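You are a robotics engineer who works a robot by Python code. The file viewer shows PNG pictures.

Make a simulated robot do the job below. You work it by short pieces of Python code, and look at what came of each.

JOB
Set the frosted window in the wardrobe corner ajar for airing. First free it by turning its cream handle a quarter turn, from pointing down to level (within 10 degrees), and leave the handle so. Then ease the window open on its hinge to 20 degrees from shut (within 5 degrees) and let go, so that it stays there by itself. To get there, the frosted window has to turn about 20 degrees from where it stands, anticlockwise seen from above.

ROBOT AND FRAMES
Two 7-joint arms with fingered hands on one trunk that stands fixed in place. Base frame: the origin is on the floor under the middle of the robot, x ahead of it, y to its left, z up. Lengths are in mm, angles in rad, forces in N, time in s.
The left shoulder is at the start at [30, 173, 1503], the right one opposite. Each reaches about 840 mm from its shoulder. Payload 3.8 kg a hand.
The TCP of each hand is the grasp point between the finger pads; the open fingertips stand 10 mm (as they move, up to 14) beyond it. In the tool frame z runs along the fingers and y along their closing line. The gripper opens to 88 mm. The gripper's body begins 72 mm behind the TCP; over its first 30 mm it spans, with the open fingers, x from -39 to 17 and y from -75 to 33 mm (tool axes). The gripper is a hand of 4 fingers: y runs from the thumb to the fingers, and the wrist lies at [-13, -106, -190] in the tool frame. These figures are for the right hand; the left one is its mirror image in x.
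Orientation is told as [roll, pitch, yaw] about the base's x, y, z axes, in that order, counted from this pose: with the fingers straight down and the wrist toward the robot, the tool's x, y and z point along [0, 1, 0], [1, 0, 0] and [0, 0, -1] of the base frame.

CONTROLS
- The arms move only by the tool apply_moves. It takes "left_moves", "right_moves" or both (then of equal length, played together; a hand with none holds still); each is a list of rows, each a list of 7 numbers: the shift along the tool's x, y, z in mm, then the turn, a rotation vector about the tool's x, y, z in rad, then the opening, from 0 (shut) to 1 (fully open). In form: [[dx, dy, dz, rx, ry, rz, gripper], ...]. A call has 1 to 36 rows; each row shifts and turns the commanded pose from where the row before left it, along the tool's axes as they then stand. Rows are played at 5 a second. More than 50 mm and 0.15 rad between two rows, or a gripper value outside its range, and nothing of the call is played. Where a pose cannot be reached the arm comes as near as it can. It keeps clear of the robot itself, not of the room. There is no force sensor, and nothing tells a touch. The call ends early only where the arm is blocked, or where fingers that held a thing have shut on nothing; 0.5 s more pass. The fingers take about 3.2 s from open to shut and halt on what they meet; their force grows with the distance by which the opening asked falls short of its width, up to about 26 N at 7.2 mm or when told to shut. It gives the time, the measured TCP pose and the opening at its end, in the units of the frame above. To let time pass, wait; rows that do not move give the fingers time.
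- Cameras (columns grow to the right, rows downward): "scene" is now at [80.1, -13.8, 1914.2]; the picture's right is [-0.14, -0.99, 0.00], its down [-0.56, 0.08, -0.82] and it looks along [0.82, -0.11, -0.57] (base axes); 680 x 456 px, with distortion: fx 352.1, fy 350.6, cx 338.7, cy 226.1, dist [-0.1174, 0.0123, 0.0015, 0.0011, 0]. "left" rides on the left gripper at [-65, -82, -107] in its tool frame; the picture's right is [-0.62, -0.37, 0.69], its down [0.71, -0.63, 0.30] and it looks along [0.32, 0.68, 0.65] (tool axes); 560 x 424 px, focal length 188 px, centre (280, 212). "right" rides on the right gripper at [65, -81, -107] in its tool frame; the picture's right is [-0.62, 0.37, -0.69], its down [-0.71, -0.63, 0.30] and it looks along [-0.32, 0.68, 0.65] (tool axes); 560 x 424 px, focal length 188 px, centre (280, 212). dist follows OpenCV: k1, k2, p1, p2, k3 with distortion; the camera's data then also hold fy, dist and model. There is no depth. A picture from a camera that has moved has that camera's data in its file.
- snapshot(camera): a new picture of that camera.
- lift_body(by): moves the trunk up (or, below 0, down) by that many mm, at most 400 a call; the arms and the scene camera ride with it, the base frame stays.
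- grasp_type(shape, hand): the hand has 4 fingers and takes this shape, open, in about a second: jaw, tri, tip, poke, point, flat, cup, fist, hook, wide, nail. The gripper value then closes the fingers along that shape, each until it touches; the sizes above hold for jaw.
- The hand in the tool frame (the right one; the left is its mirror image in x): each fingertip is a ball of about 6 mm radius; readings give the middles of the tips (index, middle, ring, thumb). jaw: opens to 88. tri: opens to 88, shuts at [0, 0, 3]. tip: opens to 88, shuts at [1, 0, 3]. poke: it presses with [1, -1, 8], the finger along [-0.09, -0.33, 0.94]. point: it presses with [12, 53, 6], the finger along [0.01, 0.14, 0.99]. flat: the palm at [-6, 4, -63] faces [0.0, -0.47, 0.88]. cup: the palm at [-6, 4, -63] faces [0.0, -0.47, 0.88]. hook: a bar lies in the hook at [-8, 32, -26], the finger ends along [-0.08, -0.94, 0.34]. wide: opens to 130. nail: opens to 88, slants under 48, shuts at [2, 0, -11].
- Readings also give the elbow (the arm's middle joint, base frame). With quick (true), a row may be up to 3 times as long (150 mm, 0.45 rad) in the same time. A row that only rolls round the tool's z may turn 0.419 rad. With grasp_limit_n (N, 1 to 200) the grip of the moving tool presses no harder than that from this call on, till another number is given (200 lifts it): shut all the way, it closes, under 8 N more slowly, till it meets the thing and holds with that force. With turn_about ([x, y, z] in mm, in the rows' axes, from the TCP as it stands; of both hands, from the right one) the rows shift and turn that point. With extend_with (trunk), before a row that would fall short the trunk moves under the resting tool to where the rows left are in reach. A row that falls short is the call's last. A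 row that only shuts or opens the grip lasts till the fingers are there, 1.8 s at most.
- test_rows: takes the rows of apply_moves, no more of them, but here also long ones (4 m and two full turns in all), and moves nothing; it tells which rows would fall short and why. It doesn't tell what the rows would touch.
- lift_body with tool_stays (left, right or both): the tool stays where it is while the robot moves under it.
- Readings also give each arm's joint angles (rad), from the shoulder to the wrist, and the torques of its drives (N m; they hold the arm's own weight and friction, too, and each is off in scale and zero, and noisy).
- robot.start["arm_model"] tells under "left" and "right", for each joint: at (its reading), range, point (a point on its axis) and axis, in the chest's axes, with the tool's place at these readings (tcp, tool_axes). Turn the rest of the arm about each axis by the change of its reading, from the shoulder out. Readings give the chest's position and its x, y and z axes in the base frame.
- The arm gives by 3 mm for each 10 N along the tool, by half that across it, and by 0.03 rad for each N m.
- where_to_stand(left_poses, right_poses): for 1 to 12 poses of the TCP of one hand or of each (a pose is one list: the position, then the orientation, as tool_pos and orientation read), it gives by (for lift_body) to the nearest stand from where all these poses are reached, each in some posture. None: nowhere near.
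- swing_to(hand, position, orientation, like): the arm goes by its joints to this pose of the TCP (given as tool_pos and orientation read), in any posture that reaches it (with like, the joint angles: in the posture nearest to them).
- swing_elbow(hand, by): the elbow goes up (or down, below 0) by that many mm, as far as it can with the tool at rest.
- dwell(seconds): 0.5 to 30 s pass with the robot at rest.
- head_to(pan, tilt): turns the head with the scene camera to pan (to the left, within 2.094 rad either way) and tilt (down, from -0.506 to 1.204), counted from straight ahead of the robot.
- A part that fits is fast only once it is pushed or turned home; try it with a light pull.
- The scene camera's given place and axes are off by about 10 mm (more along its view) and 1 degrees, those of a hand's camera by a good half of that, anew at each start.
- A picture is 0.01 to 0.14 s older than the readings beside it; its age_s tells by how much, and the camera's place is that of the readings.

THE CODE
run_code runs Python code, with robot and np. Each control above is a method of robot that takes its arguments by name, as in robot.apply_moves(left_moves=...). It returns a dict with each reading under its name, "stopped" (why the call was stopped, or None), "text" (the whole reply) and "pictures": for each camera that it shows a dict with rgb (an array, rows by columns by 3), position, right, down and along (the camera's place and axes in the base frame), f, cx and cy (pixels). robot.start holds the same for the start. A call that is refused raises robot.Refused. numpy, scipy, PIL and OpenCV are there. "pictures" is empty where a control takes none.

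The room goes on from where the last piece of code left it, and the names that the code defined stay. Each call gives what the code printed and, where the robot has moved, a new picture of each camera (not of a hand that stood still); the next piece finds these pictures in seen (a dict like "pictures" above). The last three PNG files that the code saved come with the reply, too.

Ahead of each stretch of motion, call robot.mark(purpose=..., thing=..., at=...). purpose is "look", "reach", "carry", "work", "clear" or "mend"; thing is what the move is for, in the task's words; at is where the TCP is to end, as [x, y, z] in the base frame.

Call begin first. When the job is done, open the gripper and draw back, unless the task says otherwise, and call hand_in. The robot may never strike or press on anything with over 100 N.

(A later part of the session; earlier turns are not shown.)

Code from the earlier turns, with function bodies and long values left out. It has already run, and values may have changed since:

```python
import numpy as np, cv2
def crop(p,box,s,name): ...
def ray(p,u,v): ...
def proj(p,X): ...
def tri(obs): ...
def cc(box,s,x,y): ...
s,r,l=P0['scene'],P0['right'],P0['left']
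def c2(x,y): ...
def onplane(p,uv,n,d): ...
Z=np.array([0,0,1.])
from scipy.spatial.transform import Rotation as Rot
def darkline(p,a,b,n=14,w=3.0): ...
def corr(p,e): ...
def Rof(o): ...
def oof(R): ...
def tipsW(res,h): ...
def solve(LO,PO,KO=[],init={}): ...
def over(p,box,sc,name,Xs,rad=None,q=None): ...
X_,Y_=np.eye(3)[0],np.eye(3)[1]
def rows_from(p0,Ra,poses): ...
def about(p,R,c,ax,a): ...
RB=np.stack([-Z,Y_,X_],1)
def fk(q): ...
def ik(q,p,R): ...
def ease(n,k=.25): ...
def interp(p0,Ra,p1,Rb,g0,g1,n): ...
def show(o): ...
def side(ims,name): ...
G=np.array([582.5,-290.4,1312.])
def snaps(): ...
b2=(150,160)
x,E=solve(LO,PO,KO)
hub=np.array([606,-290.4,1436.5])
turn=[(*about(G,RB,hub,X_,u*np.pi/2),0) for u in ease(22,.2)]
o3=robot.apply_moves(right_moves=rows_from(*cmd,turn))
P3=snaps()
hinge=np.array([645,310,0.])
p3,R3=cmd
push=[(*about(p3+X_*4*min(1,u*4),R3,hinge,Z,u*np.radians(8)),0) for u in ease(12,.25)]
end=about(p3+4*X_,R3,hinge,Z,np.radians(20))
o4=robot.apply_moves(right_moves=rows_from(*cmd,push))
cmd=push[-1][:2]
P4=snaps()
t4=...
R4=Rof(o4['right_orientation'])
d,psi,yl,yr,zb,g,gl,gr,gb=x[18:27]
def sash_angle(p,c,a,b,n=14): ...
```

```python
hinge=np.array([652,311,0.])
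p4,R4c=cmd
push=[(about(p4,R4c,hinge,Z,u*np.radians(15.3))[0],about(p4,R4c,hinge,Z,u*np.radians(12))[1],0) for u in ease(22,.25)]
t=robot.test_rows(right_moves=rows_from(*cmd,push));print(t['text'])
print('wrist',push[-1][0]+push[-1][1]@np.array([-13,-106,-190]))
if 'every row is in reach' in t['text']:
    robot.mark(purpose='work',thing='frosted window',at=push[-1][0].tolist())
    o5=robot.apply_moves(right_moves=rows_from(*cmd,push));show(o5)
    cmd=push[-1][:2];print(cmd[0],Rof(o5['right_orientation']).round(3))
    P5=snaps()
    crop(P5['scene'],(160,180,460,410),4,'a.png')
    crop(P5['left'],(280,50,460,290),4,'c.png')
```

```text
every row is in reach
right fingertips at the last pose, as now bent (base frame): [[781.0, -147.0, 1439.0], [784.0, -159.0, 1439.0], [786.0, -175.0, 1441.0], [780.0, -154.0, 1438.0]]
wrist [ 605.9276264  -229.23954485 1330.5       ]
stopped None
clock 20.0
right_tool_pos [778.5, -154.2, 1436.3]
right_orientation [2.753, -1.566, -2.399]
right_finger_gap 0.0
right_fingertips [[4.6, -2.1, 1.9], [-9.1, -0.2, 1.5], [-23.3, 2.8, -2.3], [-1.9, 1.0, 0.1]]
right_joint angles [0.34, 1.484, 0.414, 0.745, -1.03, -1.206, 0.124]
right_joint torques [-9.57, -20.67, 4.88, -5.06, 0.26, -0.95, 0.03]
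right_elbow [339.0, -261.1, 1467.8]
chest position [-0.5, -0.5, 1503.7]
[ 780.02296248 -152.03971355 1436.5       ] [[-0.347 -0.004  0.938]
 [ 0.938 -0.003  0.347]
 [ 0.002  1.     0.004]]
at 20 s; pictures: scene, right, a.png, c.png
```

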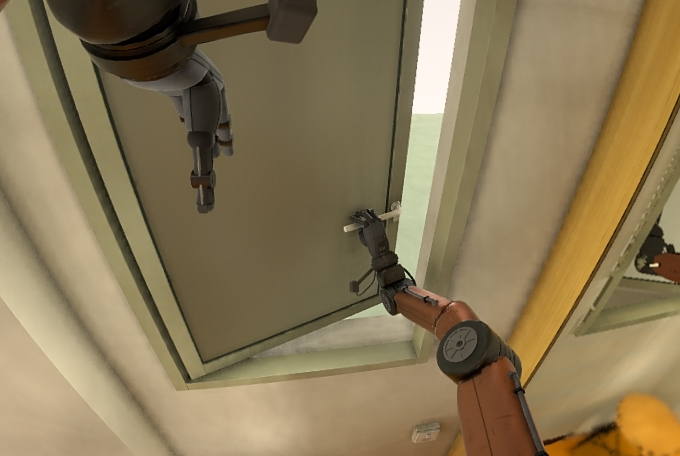

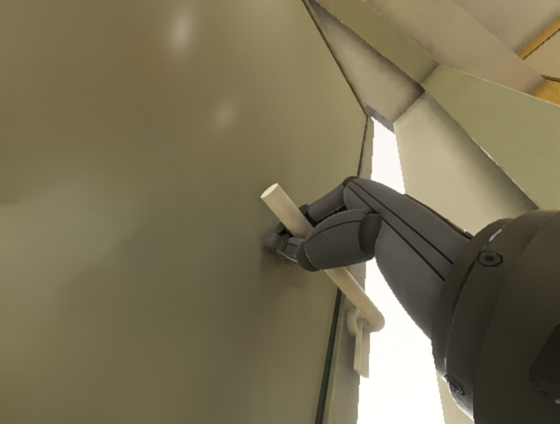

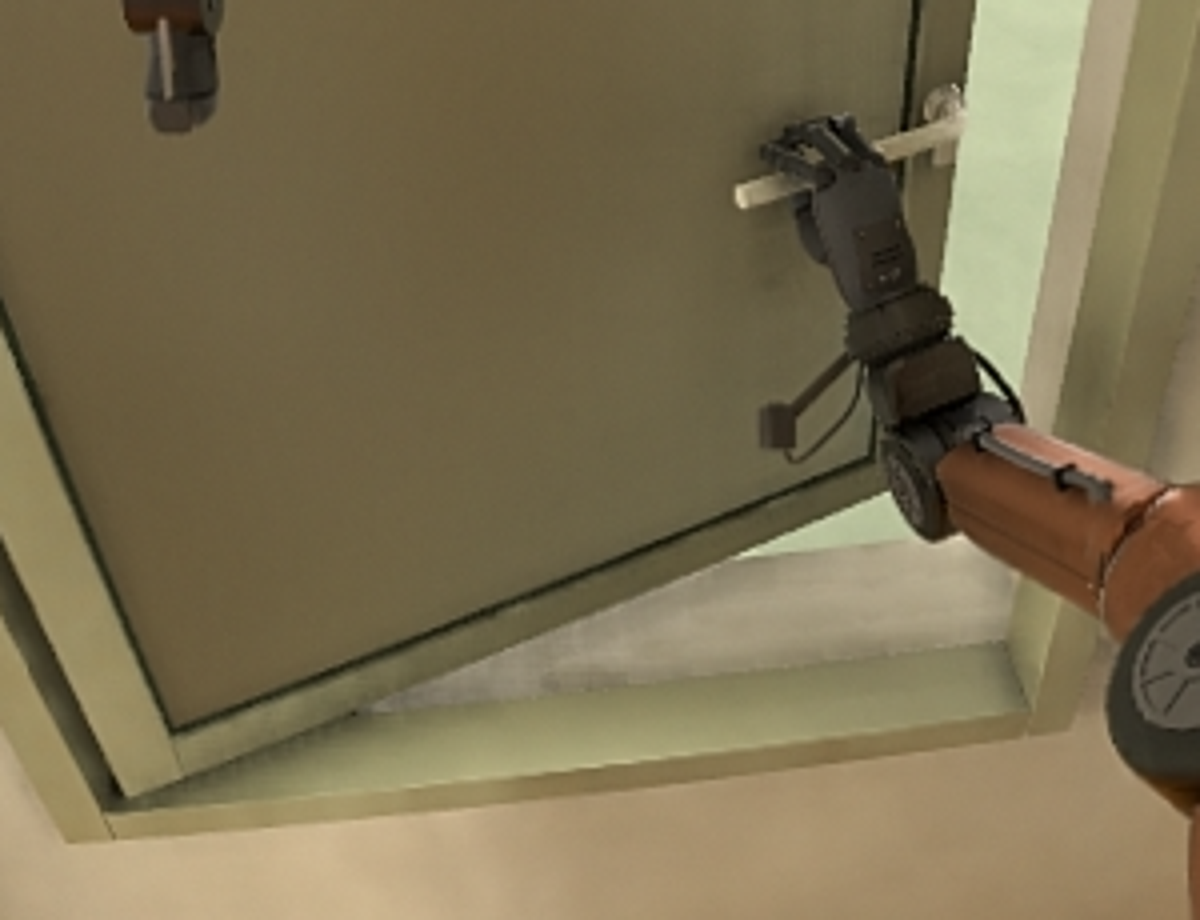

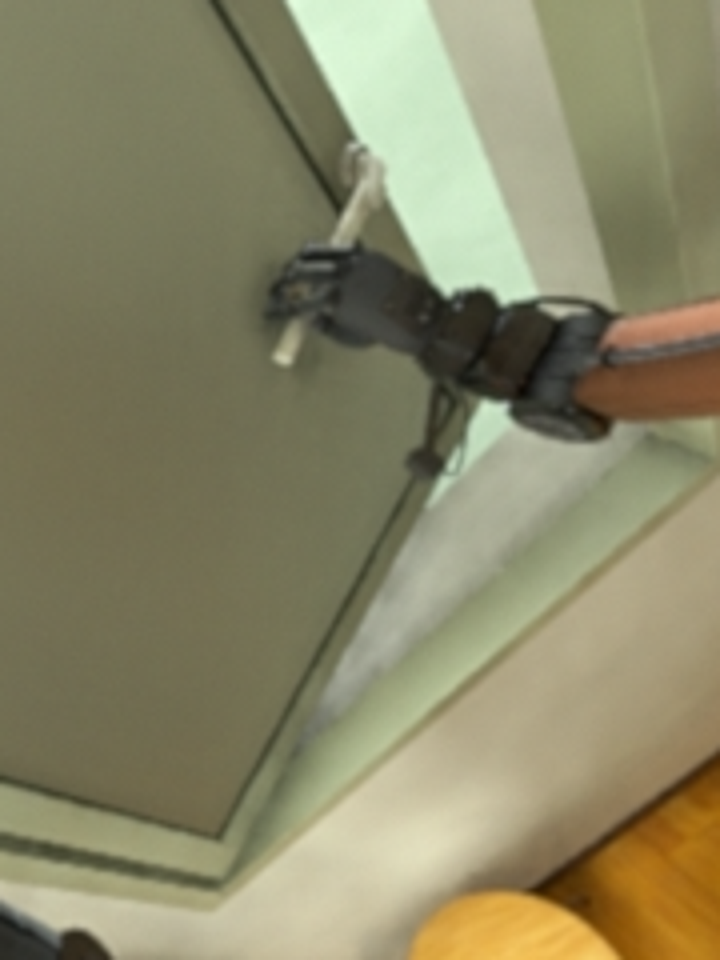

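```python
print('angle',sash_angle(P5['scene'],'scene',cc((160,180),4,200,722),cc((160,180),4,850,466)),sash_angle(P5['left'],'left',cc((280,50),4,232,815),cc((280,50),4,405,500)))
t5=tri([(corr(P5['scene'],E['scene']),cc((160,180),4,740,197)),(corr(P5['left'],E['left']),cc((280,50),4,283,360)),(corr(P5['right'],E['right']),(269.5,190.5))]);print('lever tip',t5)
a0=np.array([583.8,-126.7])-hinge[:2];a1=t5[0][:2]-hinge[:2];print(np.degrees(np.arctan2(a1[1],a1[0])-np.arctan2(a0[1],a0[0])))
p5,R5=cmd
def bez(ps,u):
    ps=[np.array(p,float) for p in ps]
    while len(ps)>1: ps=[a+(b-a)*u for a,b in zip(ps,ps[1:])]
    return ps[0]
END=np.array([540,-200,1436.5])
back=[(p5-2*R5[:,2],R5,.5)]+[(bez([p5-2*R5[:,2],p5-110*R5[:,2],END],u),Rot.from_rotvec(-Z*np.radians(10)*u).as_matrix()@R5,.5+.5*u) for u in ease(14,.3)]
print(robot.test_rows(right_moves=rows_from(*cmd,back))['text'])
```

```text
angle (np.float64(19.69), np.float64(631.2), np.float64(0.28), 14) (np.float64(19.48), np.float64(631.7), np.float64(0.51), 14)
lever tip (array([ 736.3, -124.2, 1435.7]), [1.0, 0.9, 0.2])
19.81895789340039
every row is in reach
right fingertips at the last pose, as now bent (base frame): [[541.0, -195.0, 1436.0], [543.0, -209.0, 1438.0], [542.0, -223.0, 1441.0], [541.0, -202.0, 1439.0]]
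at 20 s; pictures: scene
```

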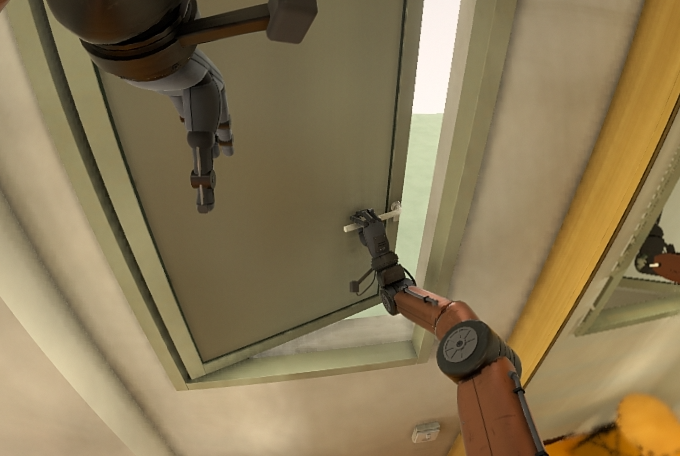

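```python
back=[(p5,R5,.5)]+[(bez([p5,p5-110*R5[:,2],END],u),Rot.from_rotvec(-Z*np.radians(10)*u).as_matrix()@R5,min(1,.5+.05*(i+1))) for i,u in enumerate(ease(14,.3))]
rows=rows_from(*cmd,back);rows[0]=[0,0,0,0,0,0,.5]
robot.mark(purpose='clear',thing='cream handle of the frosted window',at=END.tolist())
o6=robot.apply_moves(right_moves=rows);show(o6)
import time
for k in range(2):
    P6=snaps()
    print('angle',sash_angle(P6['scene'],'scene',cc((160,180),4,200,722),cc((160,180),4,600,564)),sash_angle(P6['left'],'left',cc((280,50),4,232,815),cc((280,50),4,405,500)))
    if k==0: time.sleep(3)
crop(P6['scene'],(320,180,420,260),8,'a.png')
crop(P6['left'],(320,70,420,160),8,'c.png')
```

```text
stopped None
clock 24.2
right_tool_pos [540.4, -199.7, 1438.3]
right_orientation [2.374, -1.565, -2.198]
right_finger_gap 87.8
right_fingertips [[5.4, 50.6, 2.0], [-8.9, 50.3, 2.9], [-22.3, 51.2, 0.5], [0.1, -50.7, 1.3]]
right_joint angles [0.745, 1.025, 0.421, 2.082, -0.995, -1.784, -0.557]
right_joint torques [-3.96, -13.04, 4.12, -0.54, -0.37, -0.48, 0.06]
right_elbow [255.8, -398.4, 1568.8]
chest position [0.3, -0.1, 1503.6]
angle (np.float64(19.86), np.float64(631.6), np.float64(0.21), 14) (np.float64(19.67), np.float64(633.2), np.float64(0.36), 14)
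angle (np.float64(19.86), np.float64(631.6), np.float64(0.21), 14) (np.float64(19.67), np.float64(633.2), np.float64(0.36), 14)
at 24 s; pictures: scene, right, a.png, c.png
```

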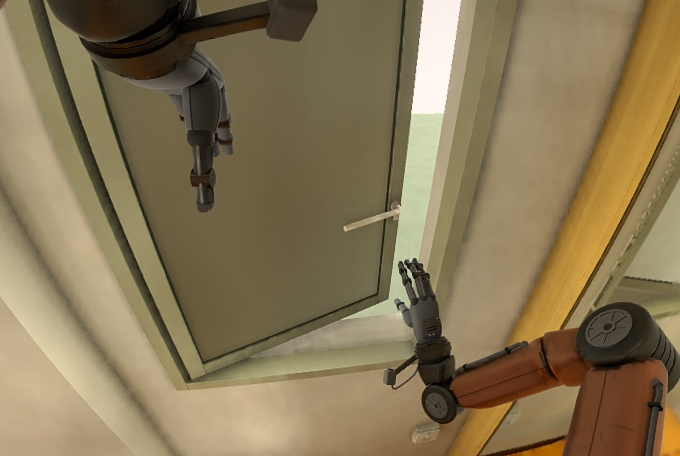

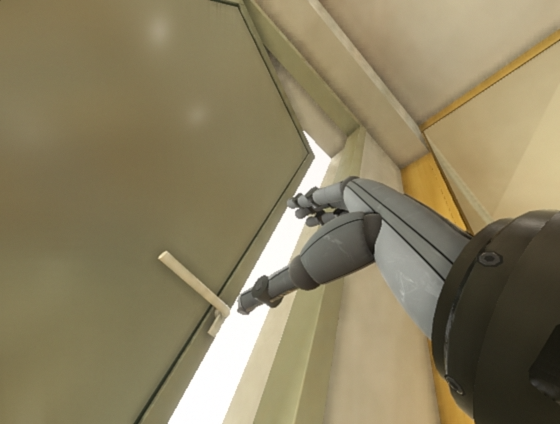

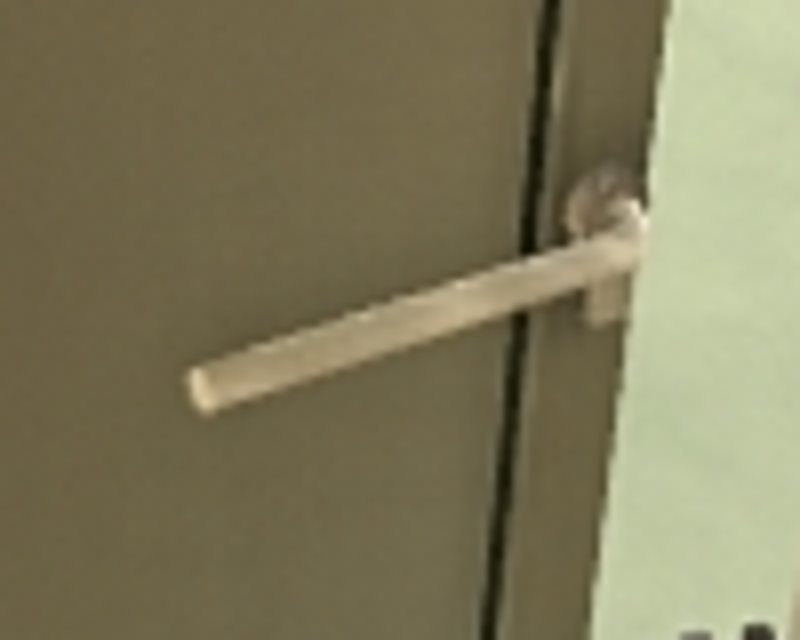

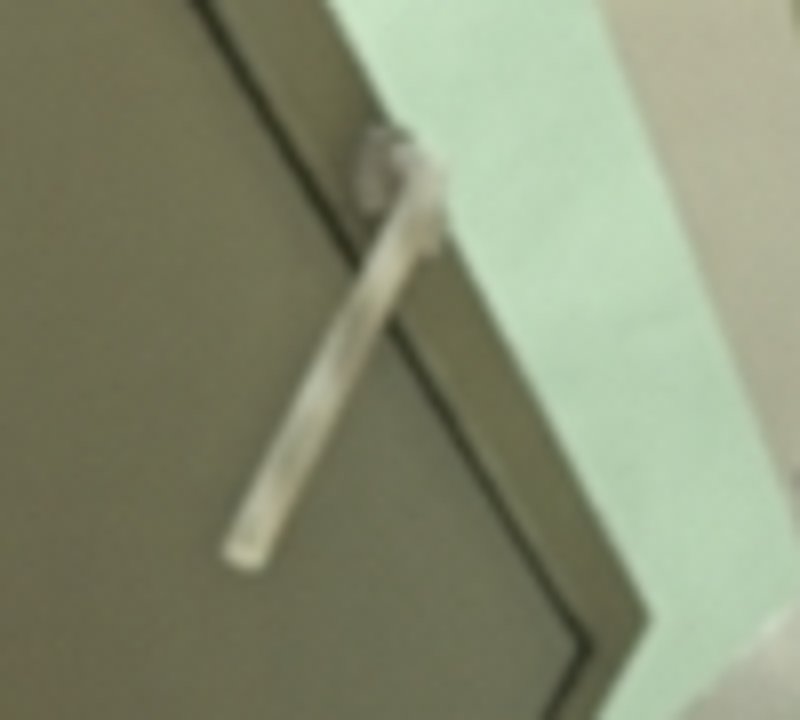

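```python
t6=tri([(corr(P6['scene'],E['scene']),cc((320,180),8,200,391)),(corr(P6['left'],E['left']),cc((320,70),8,244,556)),(corr(P6['right'],E['right']),(162,254.5))])
print(t6,'slope deg',np.degrees(np.arcsin((t6[0][2]-hub[2])/165)))
```

```text
(array([ 738.6, -123.9, 1435.5]), [0.5, 0.2, 0.5]) slope deg -0.34724927438530645
at 24 s; pictures: none, as the robot has not moved
```

Request:
hand_in()

```text
Handed in.
```

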